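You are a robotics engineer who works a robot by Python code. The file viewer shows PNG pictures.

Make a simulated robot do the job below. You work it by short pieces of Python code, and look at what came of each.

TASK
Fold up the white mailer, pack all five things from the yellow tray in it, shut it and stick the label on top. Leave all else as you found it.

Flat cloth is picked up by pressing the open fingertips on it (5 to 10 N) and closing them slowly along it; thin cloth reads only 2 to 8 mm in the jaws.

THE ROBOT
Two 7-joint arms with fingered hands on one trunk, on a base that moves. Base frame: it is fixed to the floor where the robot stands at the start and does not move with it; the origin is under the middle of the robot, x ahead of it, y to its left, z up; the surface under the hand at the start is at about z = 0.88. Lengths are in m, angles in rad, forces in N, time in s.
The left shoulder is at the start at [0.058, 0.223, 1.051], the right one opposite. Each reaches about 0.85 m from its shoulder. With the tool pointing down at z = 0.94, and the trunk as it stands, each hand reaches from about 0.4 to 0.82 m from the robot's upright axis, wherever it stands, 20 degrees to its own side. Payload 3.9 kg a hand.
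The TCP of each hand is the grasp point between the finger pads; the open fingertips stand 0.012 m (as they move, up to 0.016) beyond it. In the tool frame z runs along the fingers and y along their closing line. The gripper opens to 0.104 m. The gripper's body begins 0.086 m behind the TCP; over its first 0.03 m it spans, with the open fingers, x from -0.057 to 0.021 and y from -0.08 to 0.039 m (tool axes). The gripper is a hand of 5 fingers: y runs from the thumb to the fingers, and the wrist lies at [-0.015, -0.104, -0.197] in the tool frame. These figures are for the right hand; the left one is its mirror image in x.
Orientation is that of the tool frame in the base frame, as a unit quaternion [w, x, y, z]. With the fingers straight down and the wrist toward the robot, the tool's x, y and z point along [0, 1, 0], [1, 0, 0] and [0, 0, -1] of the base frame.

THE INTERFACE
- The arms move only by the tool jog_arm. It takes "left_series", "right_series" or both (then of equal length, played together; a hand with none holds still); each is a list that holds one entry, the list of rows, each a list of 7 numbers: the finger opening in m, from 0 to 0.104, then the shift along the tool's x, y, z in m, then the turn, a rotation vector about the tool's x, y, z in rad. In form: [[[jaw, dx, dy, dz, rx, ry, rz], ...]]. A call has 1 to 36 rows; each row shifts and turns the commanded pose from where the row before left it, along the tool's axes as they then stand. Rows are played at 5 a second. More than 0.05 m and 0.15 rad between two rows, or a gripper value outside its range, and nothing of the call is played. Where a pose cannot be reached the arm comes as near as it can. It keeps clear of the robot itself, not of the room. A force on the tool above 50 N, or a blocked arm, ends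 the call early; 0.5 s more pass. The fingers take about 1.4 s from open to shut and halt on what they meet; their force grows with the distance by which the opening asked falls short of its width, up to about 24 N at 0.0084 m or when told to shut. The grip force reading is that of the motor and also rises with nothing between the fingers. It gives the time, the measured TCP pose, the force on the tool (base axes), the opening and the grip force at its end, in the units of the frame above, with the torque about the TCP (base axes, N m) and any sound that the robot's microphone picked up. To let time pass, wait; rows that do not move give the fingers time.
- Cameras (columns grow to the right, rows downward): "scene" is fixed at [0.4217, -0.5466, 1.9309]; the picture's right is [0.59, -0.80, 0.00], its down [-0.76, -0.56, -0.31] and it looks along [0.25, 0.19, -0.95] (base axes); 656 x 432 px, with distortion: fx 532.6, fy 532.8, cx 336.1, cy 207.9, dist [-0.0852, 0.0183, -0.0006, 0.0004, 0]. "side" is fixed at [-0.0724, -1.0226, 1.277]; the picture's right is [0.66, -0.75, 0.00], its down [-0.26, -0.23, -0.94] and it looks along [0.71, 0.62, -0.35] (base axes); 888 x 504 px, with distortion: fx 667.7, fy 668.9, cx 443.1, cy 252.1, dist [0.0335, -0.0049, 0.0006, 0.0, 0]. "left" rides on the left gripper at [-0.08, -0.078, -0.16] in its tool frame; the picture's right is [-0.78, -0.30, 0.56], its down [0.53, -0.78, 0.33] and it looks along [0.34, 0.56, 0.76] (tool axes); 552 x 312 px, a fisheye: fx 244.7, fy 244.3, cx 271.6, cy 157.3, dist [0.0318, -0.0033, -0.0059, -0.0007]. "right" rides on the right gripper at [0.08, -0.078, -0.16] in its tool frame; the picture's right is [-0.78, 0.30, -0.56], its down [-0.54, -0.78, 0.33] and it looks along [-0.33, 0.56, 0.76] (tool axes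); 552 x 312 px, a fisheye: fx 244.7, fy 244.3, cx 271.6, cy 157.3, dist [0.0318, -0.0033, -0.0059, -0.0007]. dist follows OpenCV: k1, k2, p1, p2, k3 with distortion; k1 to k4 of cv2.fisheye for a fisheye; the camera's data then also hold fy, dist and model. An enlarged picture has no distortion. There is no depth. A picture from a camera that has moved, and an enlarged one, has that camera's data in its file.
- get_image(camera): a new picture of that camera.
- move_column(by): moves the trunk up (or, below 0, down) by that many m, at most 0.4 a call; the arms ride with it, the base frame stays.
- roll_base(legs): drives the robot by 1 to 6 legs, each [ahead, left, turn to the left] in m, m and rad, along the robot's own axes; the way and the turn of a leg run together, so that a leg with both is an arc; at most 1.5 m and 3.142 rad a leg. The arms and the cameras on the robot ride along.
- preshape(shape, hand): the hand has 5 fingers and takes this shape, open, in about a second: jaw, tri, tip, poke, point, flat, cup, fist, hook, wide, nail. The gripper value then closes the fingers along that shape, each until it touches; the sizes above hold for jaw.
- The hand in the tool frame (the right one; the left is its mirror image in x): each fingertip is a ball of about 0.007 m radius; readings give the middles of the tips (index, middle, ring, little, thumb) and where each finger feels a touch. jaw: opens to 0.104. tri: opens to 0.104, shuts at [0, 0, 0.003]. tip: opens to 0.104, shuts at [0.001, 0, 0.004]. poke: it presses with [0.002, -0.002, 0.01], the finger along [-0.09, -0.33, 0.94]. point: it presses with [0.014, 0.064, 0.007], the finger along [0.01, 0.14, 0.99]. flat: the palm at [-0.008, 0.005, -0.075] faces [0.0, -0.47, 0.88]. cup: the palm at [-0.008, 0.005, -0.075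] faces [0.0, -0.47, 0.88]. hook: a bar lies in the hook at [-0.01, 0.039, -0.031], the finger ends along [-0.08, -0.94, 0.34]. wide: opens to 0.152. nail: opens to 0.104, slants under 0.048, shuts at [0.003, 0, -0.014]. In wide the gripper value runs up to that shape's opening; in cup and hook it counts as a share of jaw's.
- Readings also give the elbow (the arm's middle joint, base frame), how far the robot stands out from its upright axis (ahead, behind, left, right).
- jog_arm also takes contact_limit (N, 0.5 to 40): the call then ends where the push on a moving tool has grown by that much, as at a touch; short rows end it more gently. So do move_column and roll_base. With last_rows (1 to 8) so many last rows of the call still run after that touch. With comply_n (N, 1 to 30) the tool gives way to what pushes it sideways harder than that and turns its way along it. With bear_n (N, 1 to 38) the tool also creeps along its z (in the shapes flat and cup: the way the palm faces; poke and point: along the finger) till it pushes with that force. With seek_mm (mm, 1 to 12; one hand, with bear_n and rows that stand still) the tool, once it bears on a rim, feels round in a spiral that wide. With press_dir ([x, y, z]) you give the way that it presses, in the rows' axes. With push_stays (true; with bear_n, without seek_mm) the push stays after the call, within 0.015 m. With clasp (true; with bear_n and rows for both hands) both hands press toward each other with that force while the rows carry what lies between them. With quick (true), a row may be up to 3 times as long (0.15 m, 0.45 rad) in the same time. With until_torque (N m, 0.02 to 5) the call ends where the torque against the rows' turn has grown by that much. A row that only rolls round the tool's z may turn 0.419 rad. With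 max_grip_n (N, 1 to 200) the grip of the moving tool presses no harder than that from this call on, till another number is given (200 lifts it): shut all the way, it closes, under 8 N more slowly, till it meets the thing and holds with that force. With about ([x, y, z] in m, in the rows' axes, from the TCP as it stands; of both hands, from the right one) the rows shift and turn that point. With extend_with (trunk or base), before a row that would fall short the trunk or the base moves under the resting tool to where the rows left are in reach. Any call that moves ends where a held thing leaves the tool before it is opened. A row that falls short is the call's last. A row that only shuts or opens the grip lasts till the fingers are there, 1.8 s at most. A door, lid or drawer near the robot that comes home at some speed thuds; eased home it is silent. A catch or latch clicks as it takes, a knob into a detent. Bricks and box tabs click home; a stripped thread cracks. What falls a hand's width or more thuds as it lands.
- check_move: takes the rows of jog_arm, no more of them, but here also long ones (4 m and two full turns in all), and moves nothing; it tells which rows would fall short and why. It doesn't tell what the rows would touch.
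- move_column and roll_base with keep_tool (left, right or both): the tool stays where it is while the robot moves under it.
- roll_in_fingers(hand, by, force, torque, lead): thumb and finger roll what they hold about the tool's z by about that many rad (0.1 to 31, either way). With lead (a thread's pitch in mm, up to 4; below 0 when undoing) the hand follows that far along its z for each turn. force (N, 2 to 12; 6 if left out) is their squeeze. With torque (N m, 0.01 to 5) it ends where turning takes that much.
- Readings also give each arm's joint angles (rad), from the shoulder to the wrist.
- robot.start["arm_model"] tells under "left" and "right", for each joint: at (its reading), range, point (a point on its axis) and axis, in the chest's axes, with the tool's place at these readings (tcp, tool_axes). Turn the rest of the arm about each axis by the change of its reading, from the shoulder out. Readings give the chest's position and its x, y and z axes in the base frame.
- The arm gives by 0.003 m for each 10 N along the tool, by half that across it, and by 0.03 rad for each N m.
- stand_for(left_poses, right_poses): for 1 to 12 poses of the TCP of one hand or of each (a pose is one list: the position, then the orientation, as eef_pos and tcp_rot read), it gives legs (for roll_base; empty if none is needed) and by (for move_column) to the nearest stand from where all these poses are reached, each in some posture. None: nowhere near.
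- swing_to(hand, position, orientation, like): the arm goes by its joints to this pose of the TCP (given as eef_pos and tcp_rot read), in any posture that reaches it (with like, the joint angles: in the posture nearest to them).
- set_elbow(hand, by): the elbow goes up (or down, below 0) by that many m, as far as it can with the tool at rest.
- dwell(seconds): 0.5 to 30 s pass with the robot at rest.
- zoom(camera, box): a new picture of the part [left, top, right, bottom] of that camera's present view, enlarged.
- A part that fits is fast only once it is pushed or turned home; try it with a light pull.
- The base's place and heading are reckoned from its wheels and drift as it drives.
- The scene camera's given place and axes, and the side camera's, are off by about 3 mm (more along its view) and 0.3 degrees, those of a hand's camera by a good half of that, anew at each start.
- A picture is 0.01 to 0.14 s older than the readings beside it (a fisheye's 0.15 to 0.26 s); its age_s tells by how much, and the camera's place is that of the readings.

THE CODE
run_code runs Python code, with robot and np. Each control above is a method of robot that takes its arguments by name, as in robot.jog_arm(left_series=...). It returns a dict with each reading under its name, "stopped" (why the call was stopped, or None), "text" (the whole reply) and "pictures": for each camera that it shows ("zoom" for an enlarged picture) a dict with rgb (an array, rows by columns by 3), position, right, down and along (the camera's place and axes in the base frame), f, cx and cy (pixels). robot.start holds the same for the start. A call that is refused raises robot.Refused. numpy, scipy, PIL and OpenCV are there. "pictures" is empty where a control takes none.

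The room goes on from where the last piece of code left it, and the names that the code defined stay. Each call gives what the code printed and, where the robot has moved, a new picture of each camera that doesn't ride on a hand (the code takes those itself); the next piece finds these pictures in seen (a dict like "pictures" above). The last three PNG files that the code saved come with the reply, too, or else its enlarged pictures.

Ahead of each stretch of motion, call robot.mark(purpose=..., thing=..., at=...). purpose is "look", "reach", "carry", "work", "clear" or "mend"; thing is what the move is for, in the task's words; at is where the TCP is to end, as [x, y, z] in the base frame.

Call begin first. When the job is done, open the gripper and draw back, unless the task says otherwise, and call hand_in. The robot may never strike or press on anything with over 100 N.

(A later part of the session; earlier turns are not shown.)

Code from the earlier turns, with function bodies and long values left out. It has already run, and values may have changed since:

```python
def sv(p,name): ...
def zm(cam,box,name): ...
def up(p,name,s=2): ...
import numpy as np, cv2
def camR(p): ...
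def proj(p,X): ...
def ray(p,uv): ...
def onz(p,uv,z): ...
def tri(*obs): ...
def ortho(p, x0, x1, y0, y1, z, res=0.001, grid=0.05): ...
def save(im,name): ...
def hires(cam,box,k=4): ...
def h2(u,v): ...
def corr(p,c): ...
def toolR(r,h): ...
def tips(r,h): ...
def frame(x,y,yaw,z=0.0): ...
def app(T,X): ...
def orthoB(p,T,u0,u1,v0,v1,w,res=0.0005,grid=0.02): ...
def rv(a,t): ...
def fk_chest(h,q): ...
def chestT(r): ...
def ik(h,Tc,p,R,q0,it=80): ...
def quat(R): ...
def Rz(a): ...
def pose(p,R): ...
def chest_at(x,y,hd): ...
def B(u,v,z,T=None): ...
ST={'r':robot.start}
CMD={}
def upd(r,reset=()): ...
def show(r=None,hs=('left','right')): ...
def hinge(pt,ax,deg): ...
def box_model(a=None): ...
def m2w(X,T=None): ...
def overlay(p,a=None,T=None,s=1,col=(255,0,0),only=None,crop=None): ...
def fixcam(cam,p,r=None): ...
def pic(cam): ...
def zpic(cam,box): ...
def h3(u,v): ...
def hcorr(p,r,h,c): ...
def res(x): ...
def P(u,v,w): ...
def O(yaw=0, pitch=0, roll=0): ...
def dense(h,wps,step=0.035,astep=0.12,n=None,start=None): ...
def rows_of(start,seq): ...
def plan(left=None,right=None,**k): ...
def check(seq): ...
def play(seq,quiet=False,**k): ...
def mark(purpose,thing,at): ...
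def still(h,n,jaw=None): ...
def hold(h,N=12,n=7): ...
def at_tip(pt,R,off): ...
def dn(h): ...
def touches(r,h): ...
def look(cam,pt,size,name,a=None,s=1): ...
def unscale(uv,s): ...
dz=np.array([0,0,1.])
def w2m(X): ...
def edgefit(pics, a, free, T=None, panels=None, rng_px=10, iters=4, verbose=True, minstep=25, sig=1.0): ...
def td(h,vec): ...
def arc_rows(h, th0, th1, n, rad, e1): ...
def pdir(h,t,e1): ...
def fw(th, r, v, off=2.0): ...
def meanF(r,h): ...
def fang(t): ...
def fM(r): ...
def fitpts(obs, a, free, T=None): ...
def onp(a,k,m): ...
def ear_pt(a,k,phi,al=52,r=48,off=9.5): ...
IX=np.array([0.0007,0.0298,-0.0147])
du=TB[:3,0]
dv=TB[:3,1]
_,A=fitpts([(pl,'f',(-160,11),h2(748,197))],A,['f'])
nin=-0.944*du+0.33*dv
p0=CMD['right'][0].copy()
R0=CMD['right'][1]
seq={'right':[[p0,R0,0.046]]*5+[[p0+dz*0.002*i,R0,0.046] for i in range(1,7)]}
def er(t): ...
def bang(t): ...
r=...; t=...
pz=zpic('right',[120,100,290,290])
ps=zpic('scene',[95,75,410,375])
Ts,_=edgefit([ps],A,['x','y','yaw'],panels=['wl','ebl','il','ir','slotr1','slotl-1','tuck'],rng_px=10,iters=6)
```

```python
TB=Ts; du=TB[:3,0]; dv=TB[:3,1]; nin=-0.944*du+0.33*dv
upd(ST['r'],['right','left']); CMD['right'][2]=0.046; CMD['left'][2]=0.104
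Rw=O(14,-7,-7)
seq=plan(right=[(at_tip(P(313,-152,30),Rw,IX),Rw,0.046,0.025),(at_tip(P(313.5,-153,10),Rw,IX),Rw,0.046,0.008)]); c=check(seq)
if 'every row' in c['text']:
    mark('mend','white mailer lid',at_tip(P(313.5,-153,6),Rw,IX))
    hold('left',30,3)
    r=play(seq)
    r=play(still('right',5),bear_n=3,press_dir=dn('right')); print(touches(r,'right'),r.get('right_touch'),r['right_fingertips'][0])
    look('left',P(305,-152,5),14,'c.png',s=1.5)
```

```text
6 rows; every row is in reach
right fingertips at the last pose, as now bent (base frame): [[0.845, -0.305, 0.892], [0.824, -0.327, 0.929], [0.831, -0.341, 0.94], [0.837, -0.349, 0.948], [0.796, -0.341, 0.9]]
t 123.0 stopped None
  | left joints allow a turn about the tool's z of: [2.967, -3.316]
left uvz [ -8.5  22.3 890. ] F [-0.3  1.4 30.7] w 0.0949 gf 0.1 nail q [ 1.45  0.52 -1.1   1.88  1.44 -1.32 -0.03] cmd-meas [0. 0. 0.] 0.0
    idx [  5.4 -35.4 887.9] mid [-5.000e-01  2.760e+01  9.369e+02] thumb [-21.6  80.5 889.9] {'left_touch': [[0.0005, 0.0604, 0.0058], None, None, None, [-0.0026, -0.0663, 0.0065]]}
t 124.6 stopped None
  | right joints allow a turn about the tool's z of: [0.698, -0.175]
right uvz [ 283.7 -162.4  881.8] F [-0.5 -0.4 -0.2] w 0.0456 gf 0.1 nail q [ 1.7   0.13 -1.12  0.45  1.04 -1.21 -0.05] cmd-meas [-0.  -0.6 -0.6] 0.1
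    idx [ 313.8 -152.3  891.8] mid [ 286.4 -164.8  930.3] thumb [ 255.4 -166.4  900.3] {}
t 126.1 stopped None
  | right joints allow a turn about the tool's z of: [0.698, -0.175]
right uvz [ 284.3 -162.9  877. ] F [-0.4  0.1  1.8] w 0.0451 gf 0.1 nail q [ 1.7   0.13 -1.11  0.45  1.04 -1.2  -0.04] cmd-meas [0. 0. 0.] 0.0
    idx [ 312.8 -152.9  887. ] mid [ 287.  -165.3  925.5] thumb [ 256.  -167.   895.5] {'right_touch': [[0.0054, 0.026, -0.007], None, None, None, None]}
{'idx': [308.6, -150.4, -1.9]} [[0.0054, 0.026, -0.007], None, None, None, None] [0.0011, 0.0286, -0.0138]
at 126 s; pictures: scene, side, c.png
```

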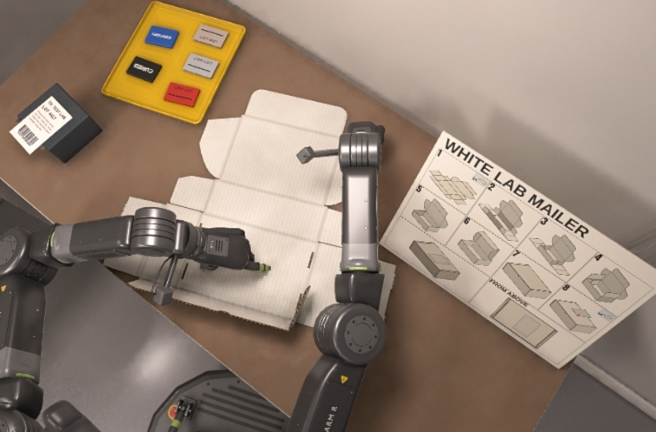

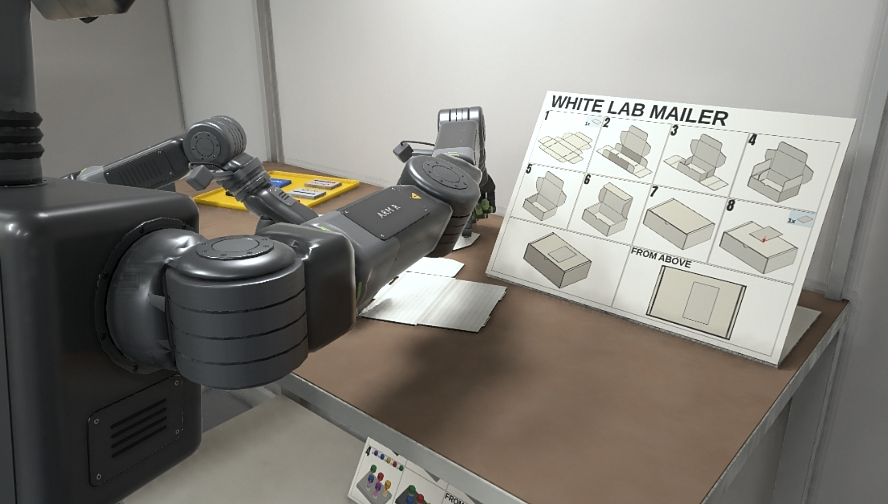

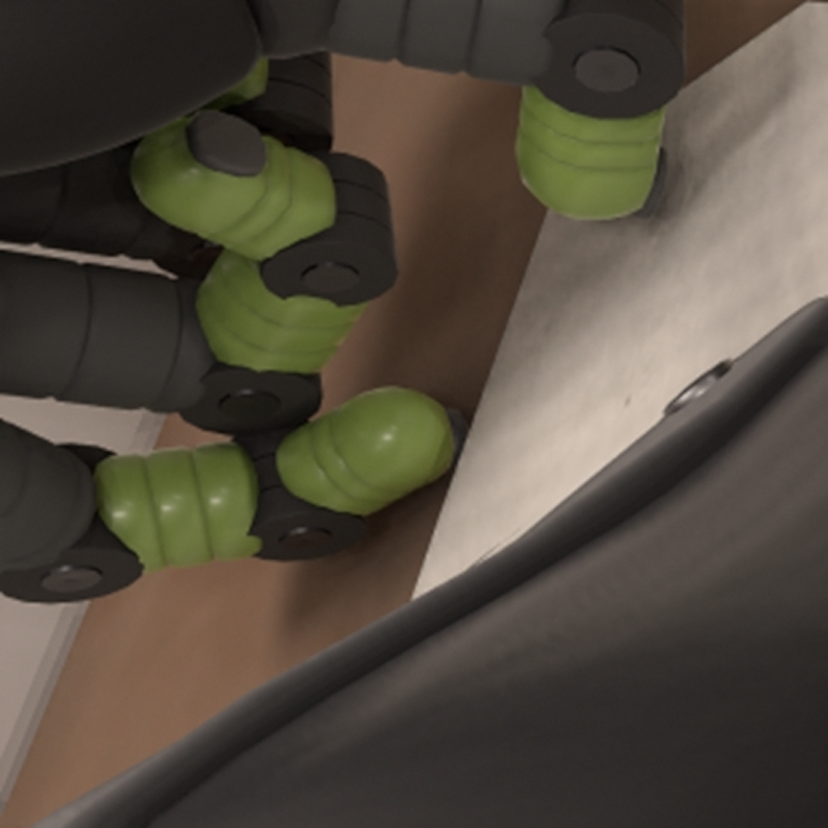

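```python
p0=CMD['right'][0].copy(); R0=CMD['right'][1]
mark('work','white mailer lid',p0+nin*0.011+dz*0.008)
r=play(plan(right=[(p0+nin*0.008,R0,0.046,0.002)]),bear_n=4,press_dir=dn('right')); print(touches(r,'right'),r.get('right_touch'))
r=play(still('right',8),bear_n=13,press_dir=td('right',nin*0.93-dz*0.37)); print(touches(r,'right'),r.get('right_touch'),r['right_fingertips'][0])
look('right',P(302,-150,3),25,'a.png',a=A,s=1.5)
p0=CMD['right'][0].copy(); R0=CMD['right'][1]
seq={'right':[[p0+dz*0.002*i,R0,0.046] for i in range(1,7)]}
r=play(seq,bear_n=10,press_dir=td('right',nin)); print(touches(r,'right'),r.get('right_touch'),r['right_fingertips'][0])
look('right',P(300,-150,10),25,'b.png',a=A,s=1.5); look('left',P(302,-152,10),14,'c.png',s=1.5)
```

```text
t 128.0 stopped None
  | right joints allow a turn about the tool's z of: [0.873, -0.175]
right uvz [ 277.2 -159.8  877.6] F [ 1.4 -0.1  3.4] w 0.0465 gf 0.1 nail q [ 1.67  0.18 -1.12  0.58  1.03 -1.22  0.02] cmd-meas [0. 0. 0.] 0.0
    idx [ 307.7 -149.4  888.1] mid [ 279.6 -162.3  926.2] thumb [ 248.8 -163.9  896. ] {'right_touch': [[0.0045, 0.0277, -0.0062], None, None, None, None]}
{'idx': [303.2, -147.8, -2.0]} [[0.0045, 0.0277, -0.0062], None, None, None, None]
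t 130.1 stopped None
  | right joints allow a turn about the tool's z of: [1.047, -0.349]
right uvz [ 271.8 -160.4  878.2] F [11.1 -4.4  8.8] w 0.0471 gf 0.1 nail q [ 1.65  0.22 -1.12  0.68  1.01 -1.24  0.08] cmd-meas [0. 0. 0.] 0.0
    idx [ 303.8 -149.5  888.1] mid [ 273.6 -163.   926.8] thumb [ 243.1 -164.3  896.2] {'right_touch': [[0.0045, 0.0305, -0.0071], None, None, None, None]}
{'idx': [300.7, -147.9, -0.5]} [[0.0045, 0.0305, -0.0071], None, None, None, None] [0.0014, 0.0325, -0.0136]
t 132.8 stopped None
  | right joints allow a turn about the tool's z of: [0.873, -0.349]
right uvz [ 272.4 -161.4  884.5] F [10.  -3.3 -0.2] w 0.0453 gf 0.0 nail q [ 1.67  0.21 -1.12  0.65  1.01 -1.26  0.06] cmd-meas [0. 0. 0.] 0.0
    idx [ 302.  -151.8  895.4] mid [ 274.9 -163.6  933.1] thumb [ 243.9 -165.1  903. ] {'right_touch': [[0.003, 0.0262, -0.0086], None, None, None, None]}
{'idx': [297.6, -151.1, 7.5]} [[0.003, 0.0262, -0.0086], None, None, None, None] [0.0005, 0.0295, -0.0147]
at 134 s; pictures: scene, side, a.png, b.png, c.png
```

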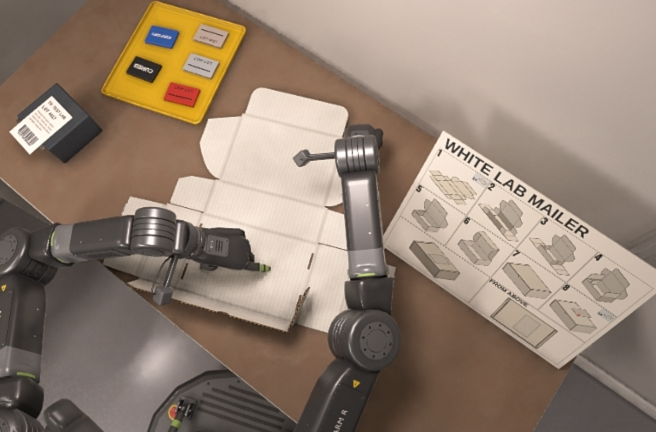

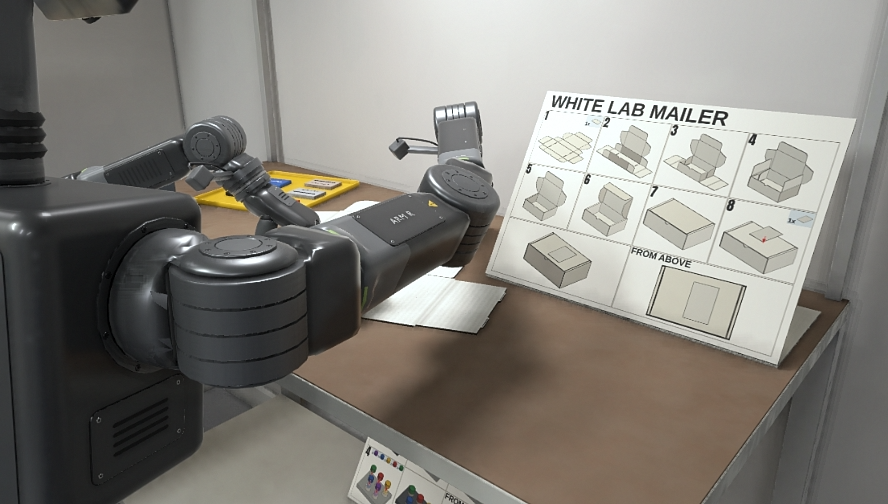

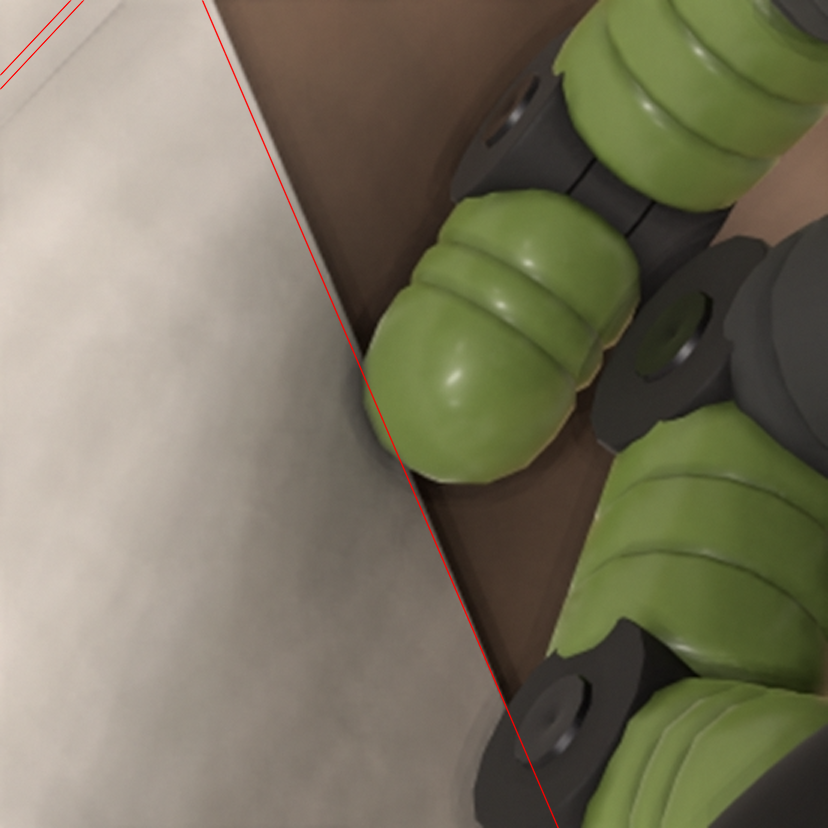

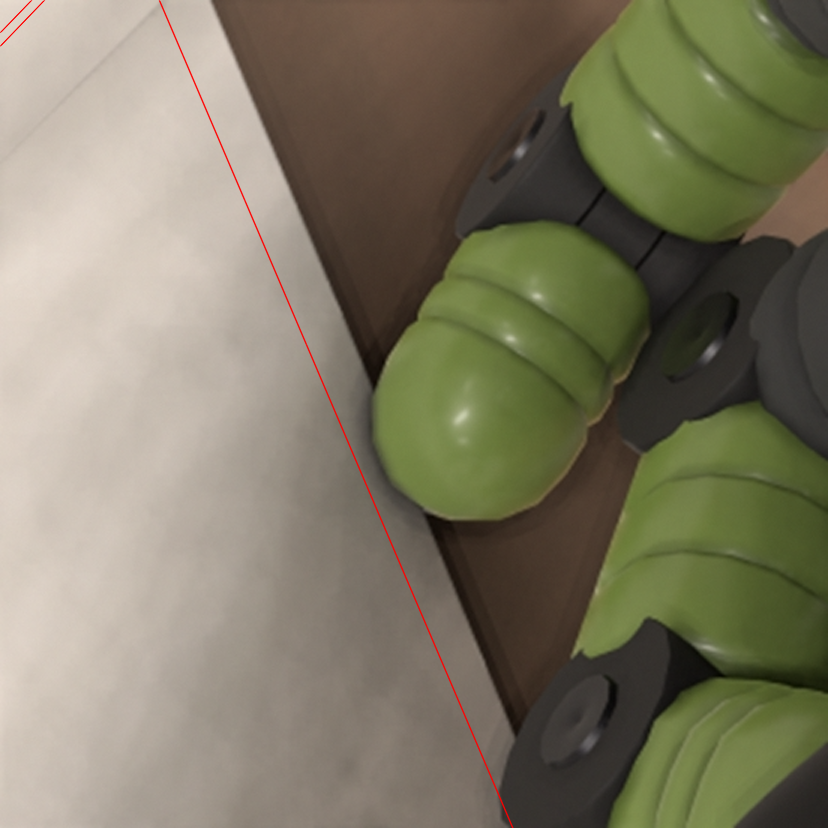

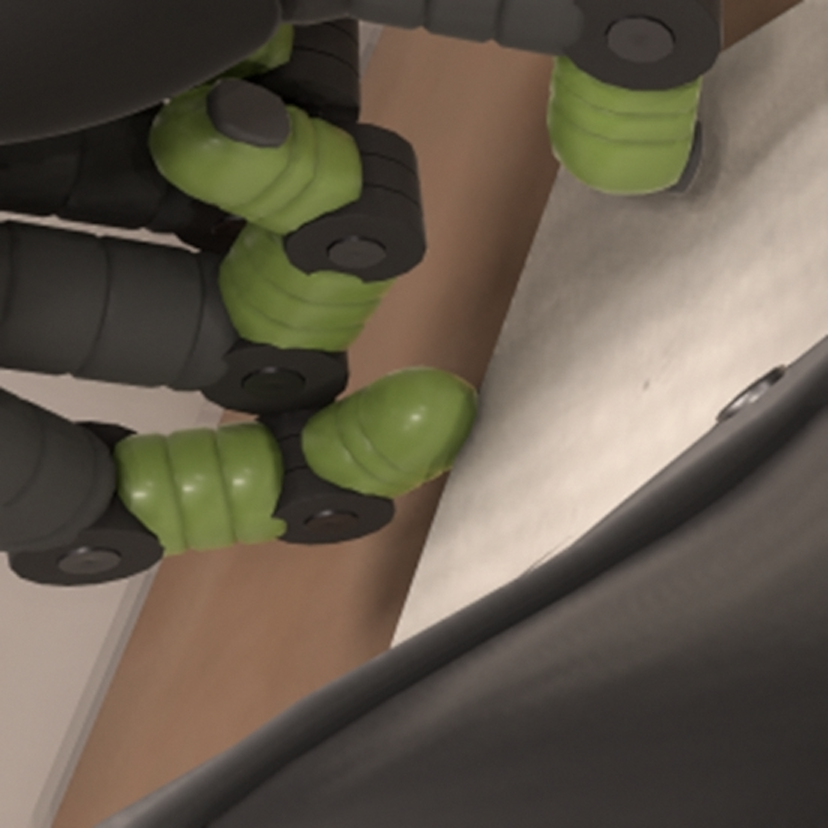

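```python
mark('work','white mailer back wall',P(210,-158,150))
th=2.4
for th1,n,N in ((10,8,8),(22,10,7),(42,12,6)):
    r=play(arc_rows('right',th,th1,n,0.216,du),bear_n=N,press_dir=td('right',-0.944*er((th+th1)/2)+0.33*dv)); t=touches(r,'right'); print(t,r.get('right_touch'),r['right_fingertips'][0])
    if 'idx' not in t: break
    th=th1; print(bang(t['idx']))
    if th1==22: 
        p=pic('left'); save(overlay(p,dict(A,b=22),s=2),'c.png')
        if bang(t['idx'])[1]<208: break
save(overlay(pic('left'),dict(A,b=th),s=2),'a.png'); save(overlay(pic('right'),dict(A,b=th),s=2),'b.png')
```

```text
t 136.1 stopped None
  | right joints allow a turn about the tool's z of: [0.873, -0.349]
right uvz [ 269.3 -161.8  911.7] F [ 6.7 -3.3 -0.1] w 0.0452 gf 0.3 nail q [ 1.71  0.2  -1.1   0.64  1.02 -1.31  0.05] cmd-meas [0. 0. 0.] 0.0
    idx [ 298.9 -152.2  922.6] mid [ 271.8 -164.2  960.3] thumb [ 240.9 -165.6  930.2] {'right_touch': [[0.0025, 0.0263, -0.0082], None, None, None, None]}
{'idx': [294.8, -152.0, 34.3]} [[0.0025, 0.0263, -0.0082], None, None, None, None] [0.0005, 0.0295, -0.0147]
(9.5, 216.3)
t 138.5 stopped None
  | right joints allow a turn about the tool's z of: [1.047, -0.349]
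right uvz [ 255.6 -160.1  954.9] F [ 4.9 -4.7  0.3] w 0.0458 gf 0.1 nail q [ 1.76  0.23 -1.08  0.72  1.02 -1.4   0.08] cmd-meas [0. 0. 0.] 0.0
    idx [ 285.1 -150.1  965.8] mid [ 258.2 -162.5 1003.4] thumb [ 227.3 -164.   973.4] {'right_touch': [[0.0029, 0.026, -0.0093], None, None, None, None]}
{'idx': [280.8, -149.8, 78.6]} [[0.0029, 0.026, -0.0093], None, None, None, None] [0.0009, 0.0295, -0.0147]
(21.9, 214.8)
t 142.1 stopped None
  | right joints allow a turn about the tool's z of: [1.396, -0.698]
right uvz [ 215.2 -159.6 1019.8] F [ 4.4 -1.4  0.3] w 0.0446 gf 0.1 nail q [ 1.82  0.31 -1.03  0.93  1.04 -1.58  0.17] cmd-meas [0. 0. 0.] 0.0
    idx [ 243.9 -149.7 1030.4] mid [ 217.7 -162.  1068.4] thumb [ 186.8 -163.5 1038.3] {'right_touch': [[0.004, 0.0268, -0.0082], None, None, None, None]}
{'idx': [240.8, -148.3, 142.2]} [[0.004, 0.0268, -0.0082], None, None, None, None] [0.0011, 0.0288, -0.0144]
(42.1, 214.5)
at 143 s; pictures: scene, side, c.png, a.png, b.png
```

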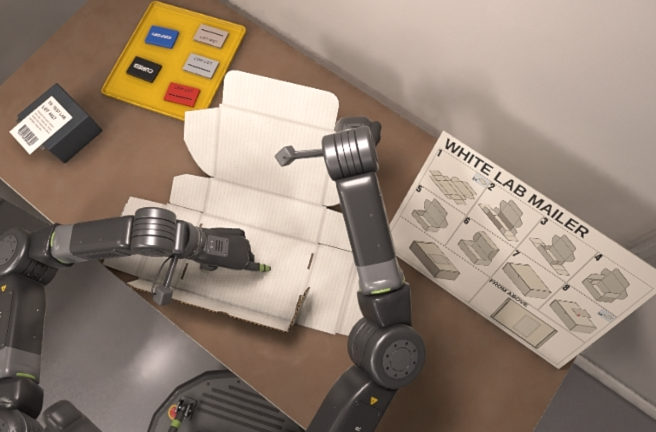

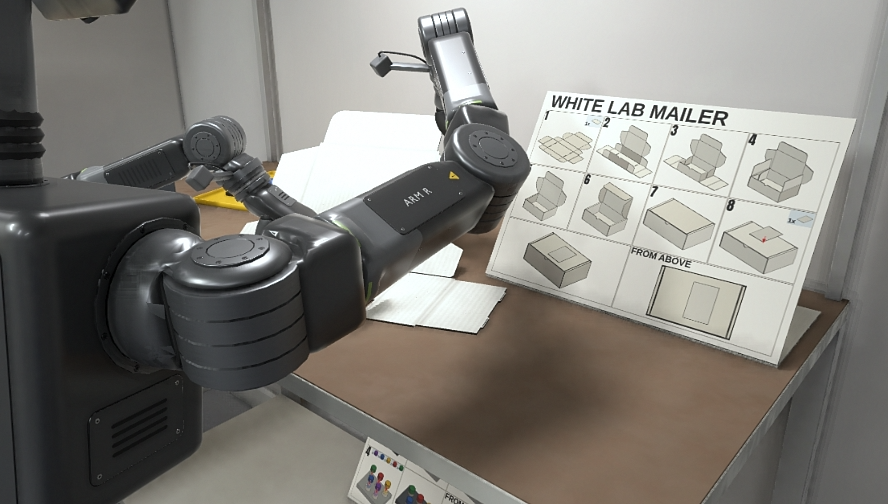

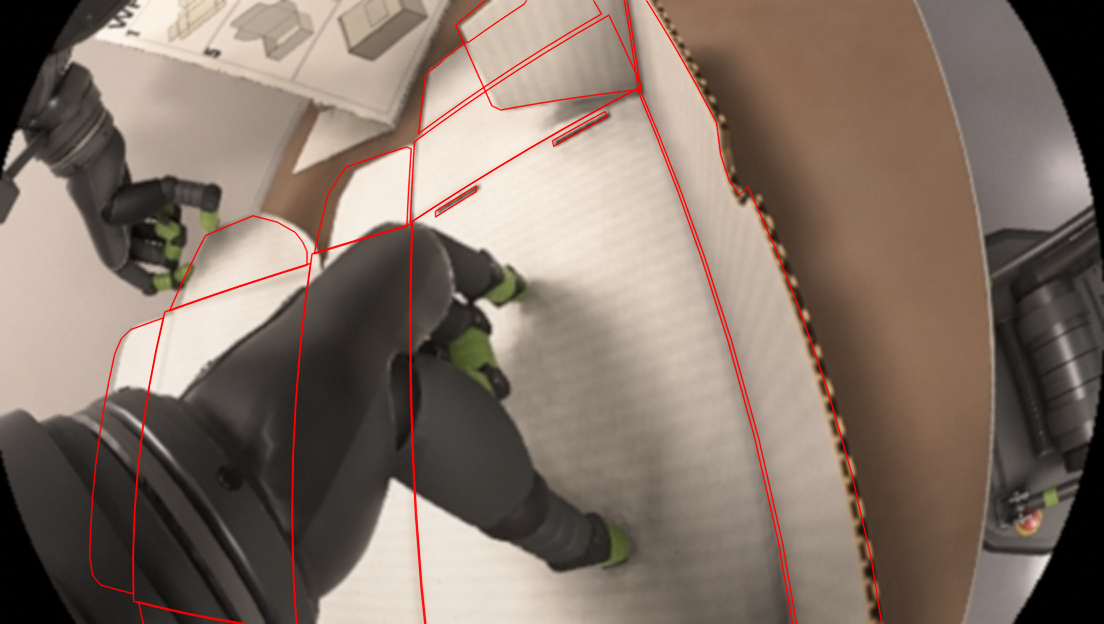

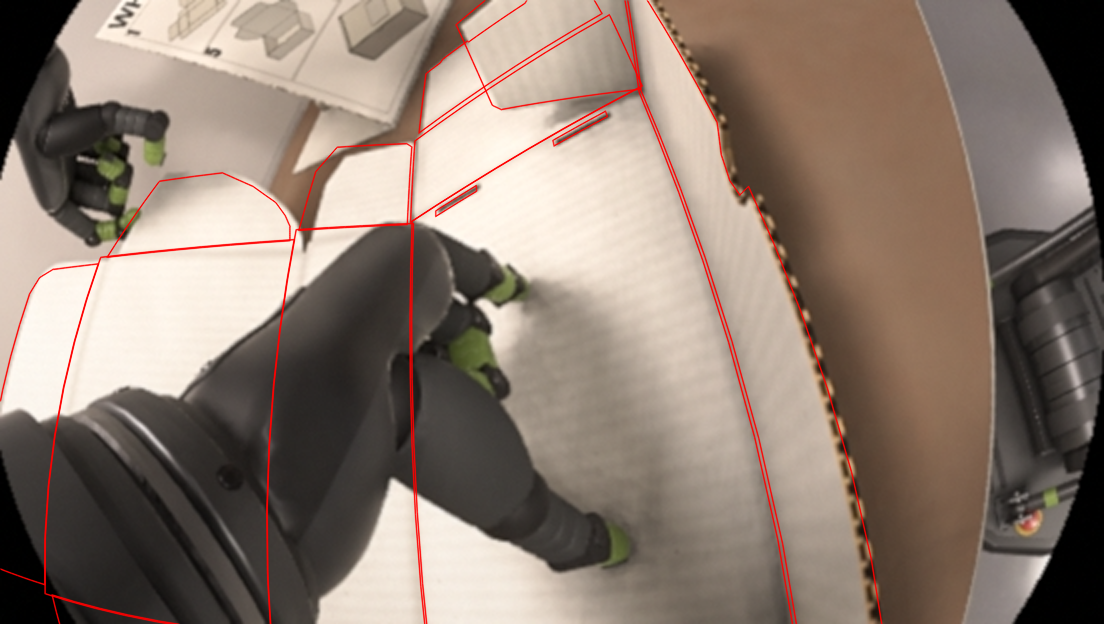

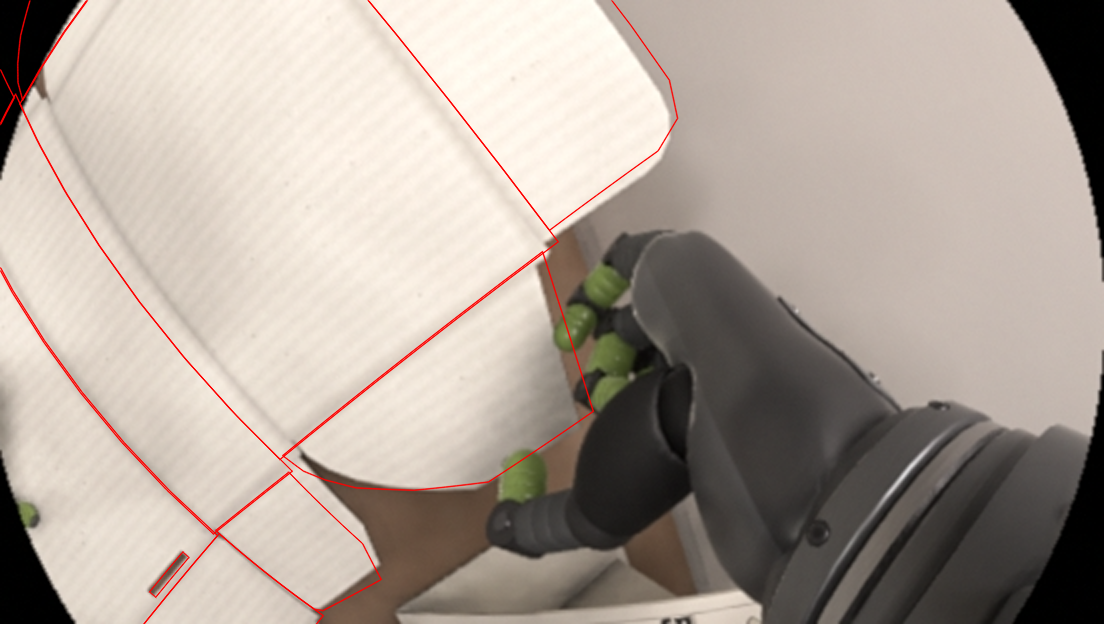

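```python
mark('work','white mailer back wall',P(40,-160,205))
r=play(arc_rows('right',42,66,12,0.214,du),bear_n=5,press_dir=td('right',-0.944*er(54)+0.33*dv)); t=touches(r,'right'); print(t,r.get('right_touch'),r['right_fingertips'][0])
if 'idx' in t: print(bang(t['idx']))
pl=pic('left'); pr=pic('right')
save(overlay(pl,dict(A,b=55,lid=15),s=2),'a.png'); save(overlay(pr,dict(A,b=55,lid=15),s=2),'b.png')
look('right',tips(r,'right')[0],30,'c.png',s=1.2)
```

```text
t 145.9 stopped None
  | right joints allow a turn about the tool's z of: [1.745, -1.222]
right uvz [ 142.  -158.  1070.5] F [1.7 0.1 1.1] w 0.045 gf 0.0 nail q [ 1.85  0.44 -0.97  1.27  1.11 -1.79  0.34] cmd-meas [0. 0. 0.] 0.0
    idx [ 171.  -147.7 1080.5] mid [ 144.6 -160.4 1119.1] thumb [ 113.6 -162.  1089. ] {'right_touch': [[0.0048, 0.0265, -0.0073], None, None, None, None]}
{'idx': [166.9, -145.9, 192.0]} [[0.0048, 0.0265, -0.0073], None, None, None, None] [0.0012, 0.0292, -0.0138]
(66.2, 211.5)
at 147 s; pictures: scene, side, a.png, b.png, c.png
```

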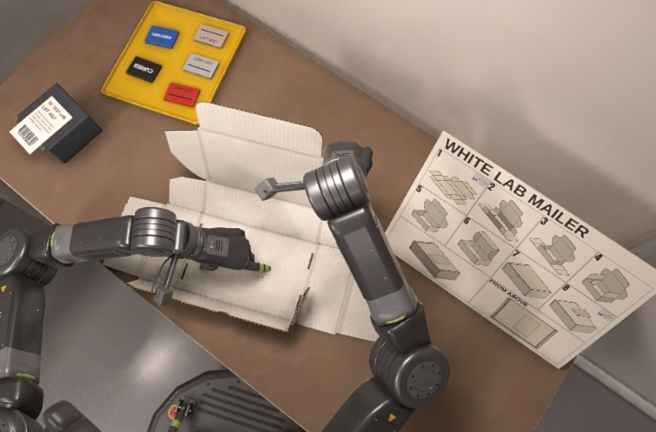

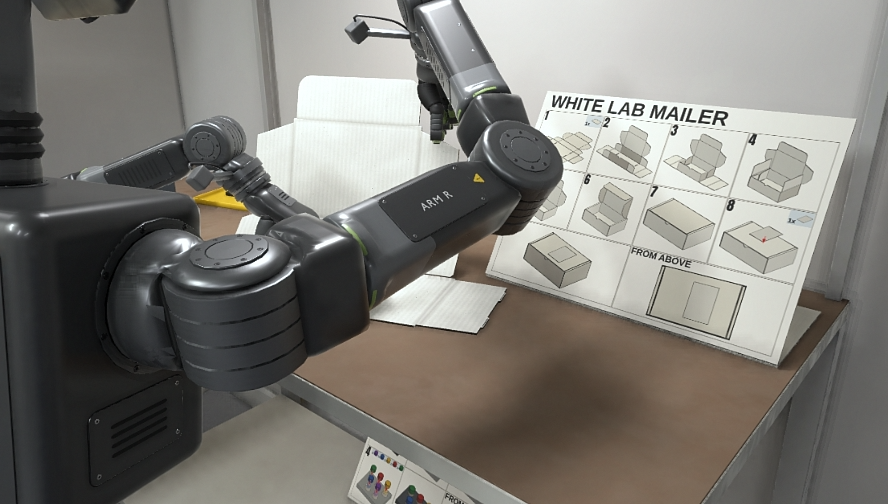

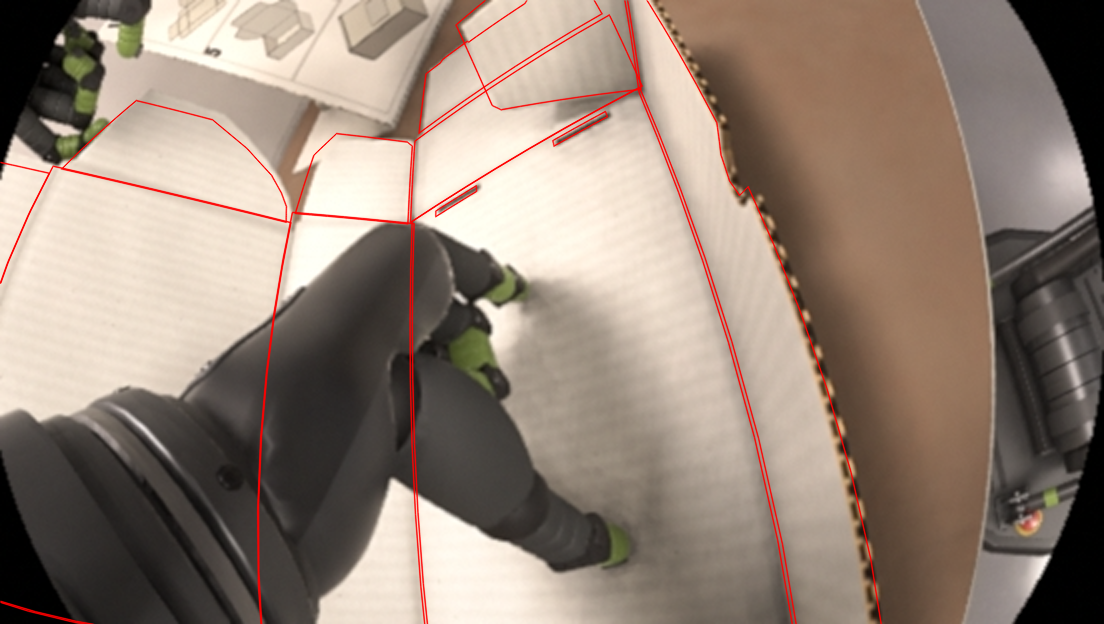

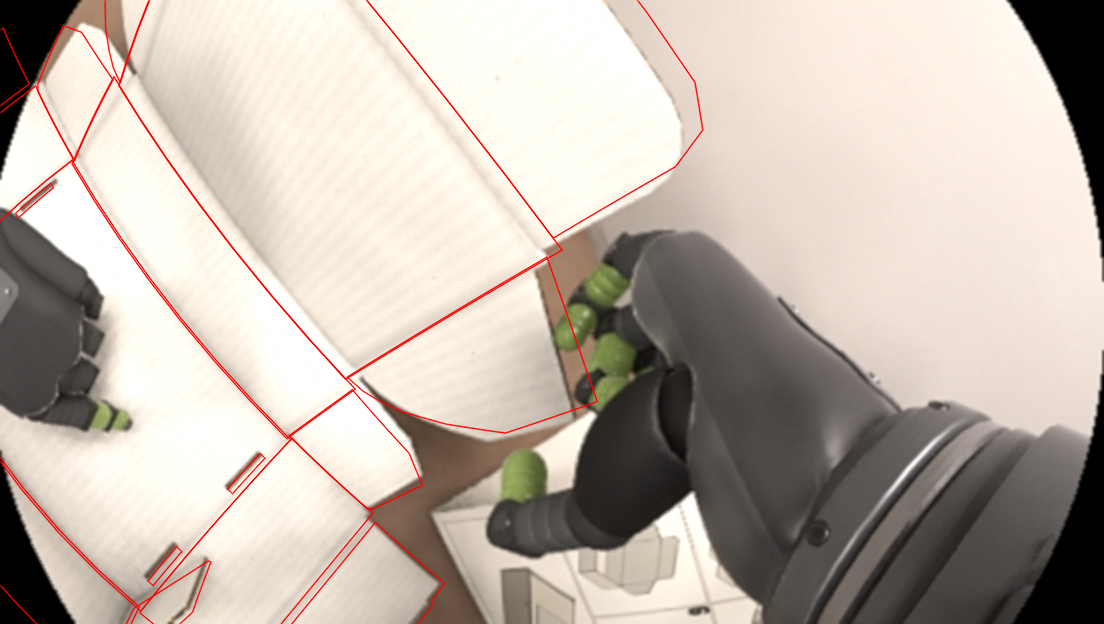

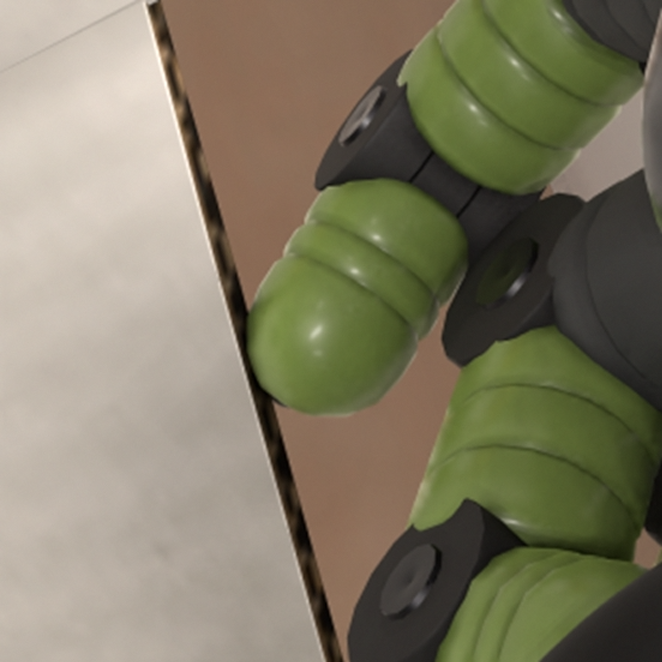

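```python
def bp(t,rad,v): return P(81.5+rad*np.cos(np.radians(t)),v,-1.5+rad*np.sin(np.radians(t)))
upd(ST['r'],['right']); CMD['right'][2]=0.046; R0=CMD['right'][1]
mark('work','white mailer back wall',at_tip(bp(40,207,-146),R0,IX))
r=play(plan(right=[(at_tip(bp(62,209,-146),R0,IX),R0,0.046,0.007),(at_tip(bp(52,206,-146),R0,IX),R0,0.046,0.014),(at_tip(bp(40,207,-146),R0,IX),R0,0.046,0.014)])); t=touches(r,'right'); print(t,r.get('right_touch'))
r=upd(robot.dwell(seconds=0.6)); print(meanF(r,'right'))
pl=pic('left'); pr=pic('right')
save(overlay(pl,dict(A,b=32,lid=12),s=2),'a.png'); save(overlay(pr,dict(A,b=32,lid=12),s=2),'b.png')
look('right',tips(r,'right')[0],30,'c.png',s=1.2)
```

```text
t 149.6 stopped None
  | right joints allow a turn about the tool's z of: [1.396, -0.698]
right uvz [ 211.2 -158.6 1004.6] F [ 6.  -5.6  5.8] w 0.0473 gf 0.1 nail q [ 1.77  0.34 -1.01  1.01  1.01 -1.58  0.21] cmd-meas [-0.9  2.5 -1.9] 0.6
    idx [ 241.9 -148.  1013.3] mid [ 213.7 -161.1 1053.2] thumb [ 182.8 -162.4 1023. ] {'right_touch': [[0.0039, 0.0299, -0.0086], None, None, None, None]}
{'idx': [239.9, -146.7, 127.1]} [[0.0039, 0.0299, -0.0086], None, None, None, None]
[ 5.54 -5.33  4.97]
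at 151 s; pictures: scene, side, a.png, b.png, c.png
```

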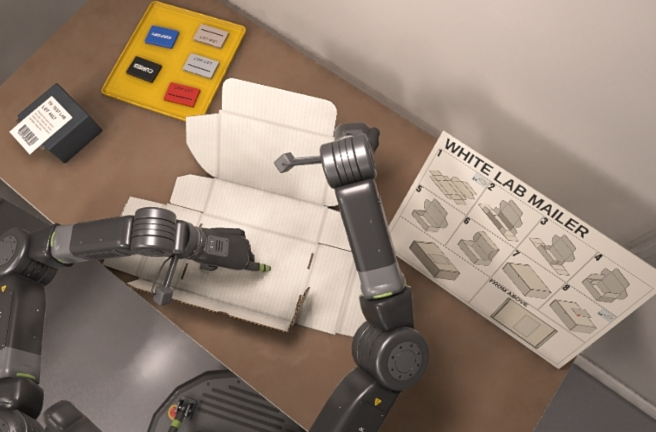

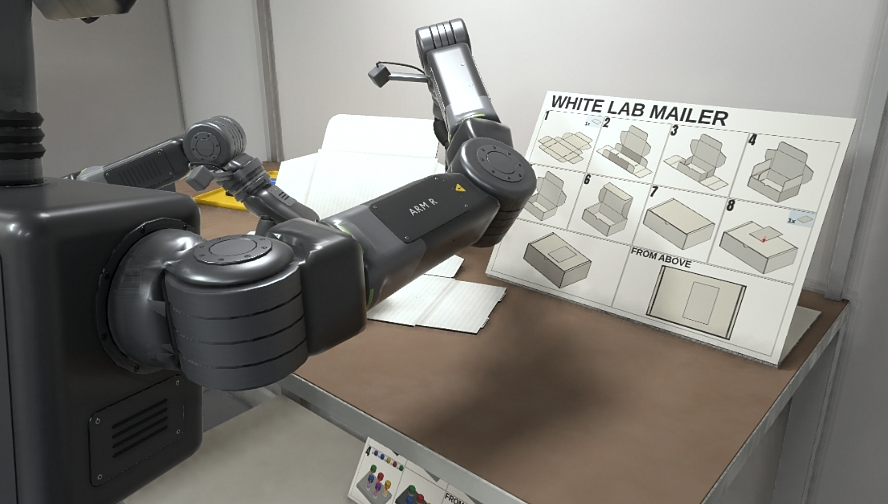

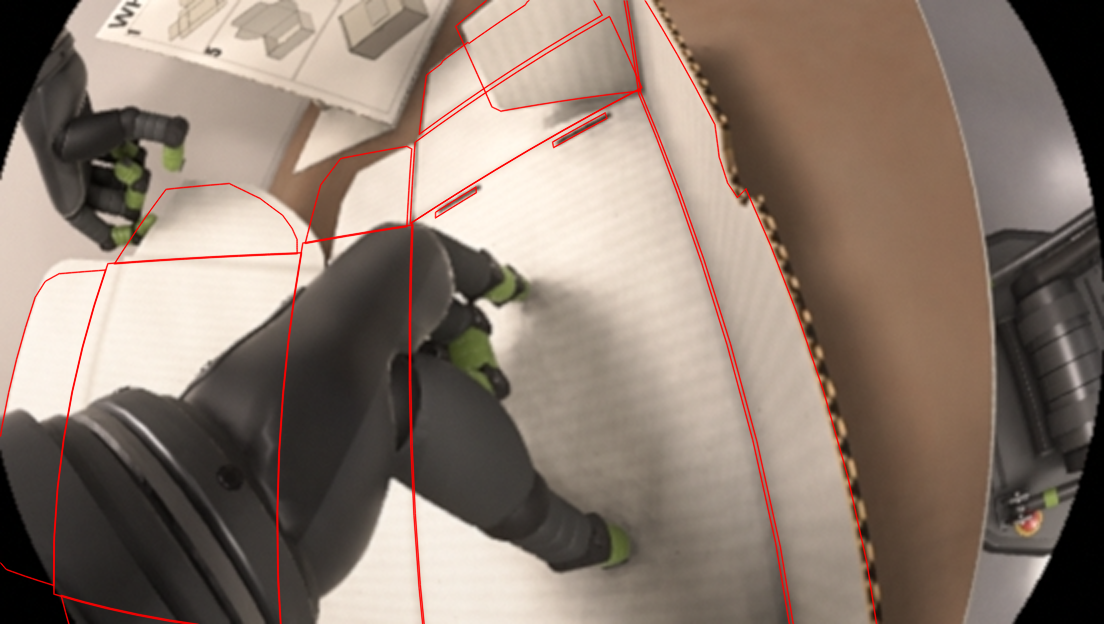

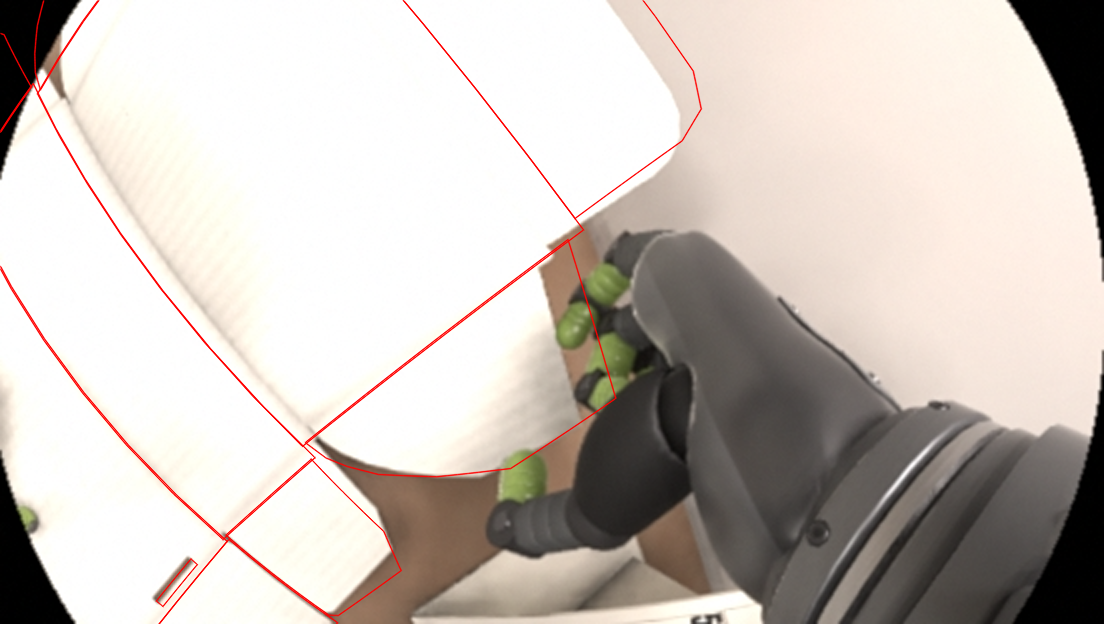

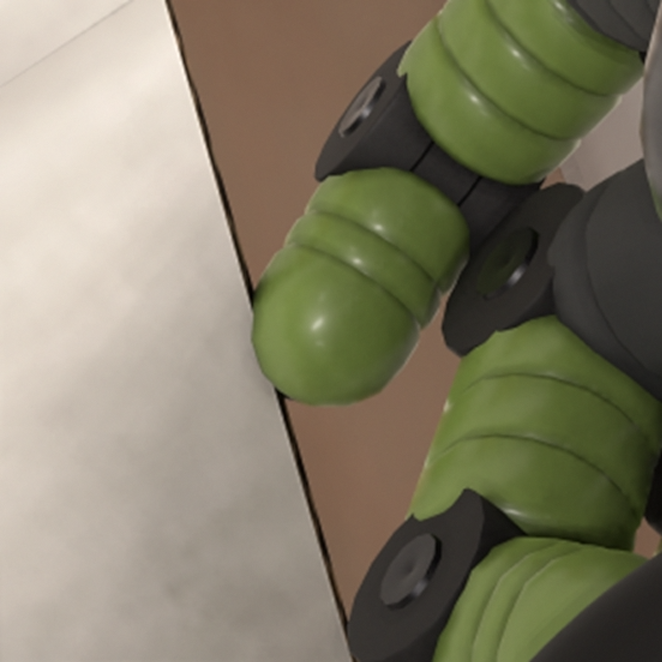

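```python
mark('mend','white mailer lid',at_tip(bp(14,231,-148),R0,IX))
r=play(plan(right=[(at_tip(bp(35,215,-148),R0,IX),R0,0.046,0.01),(at_tip(bp(26,219,-148),R0,IX),R0,0.046,0.014),(at_tip(bp(18,221,-148),R0,IX),R0,0.046,0.012),(at_tip(bp(14,230,-149),R0,IX),R0,0.046,0.008)])); t=touches(r,'right'); print(t,r.get('right_touch'))
pl=pic('left'); pr=pic('right')
save(overlay(pl,dict(A,b=8,lid=10),s=2),'a.png'); save(overlay(pr,dict(A,b=8,lid=10),s=2),'b.png')
```

```text
t 154.9 stopped None
  | right joints allow a turn about the tool's z of: [0.873, -0.175]
right uvz [ 274.  -158.3  924.1] F [ 0.1 -0.  -0.4] w 0.0457 gf 0.0 nail q [ 1.73  0.14 -1.02  0.54  0.97 -1.32 -0.02] cmd-meas [ 0.9 -0.8  1.2] 0.2
    idx [ 303.5 -148.   933.8] mid [ 276.7 -160.7  972.6] thumb [ 245.7 -162.4  942.6] {}
{} None
at 155 s; pictures: scene, side, a.png, b.png
```

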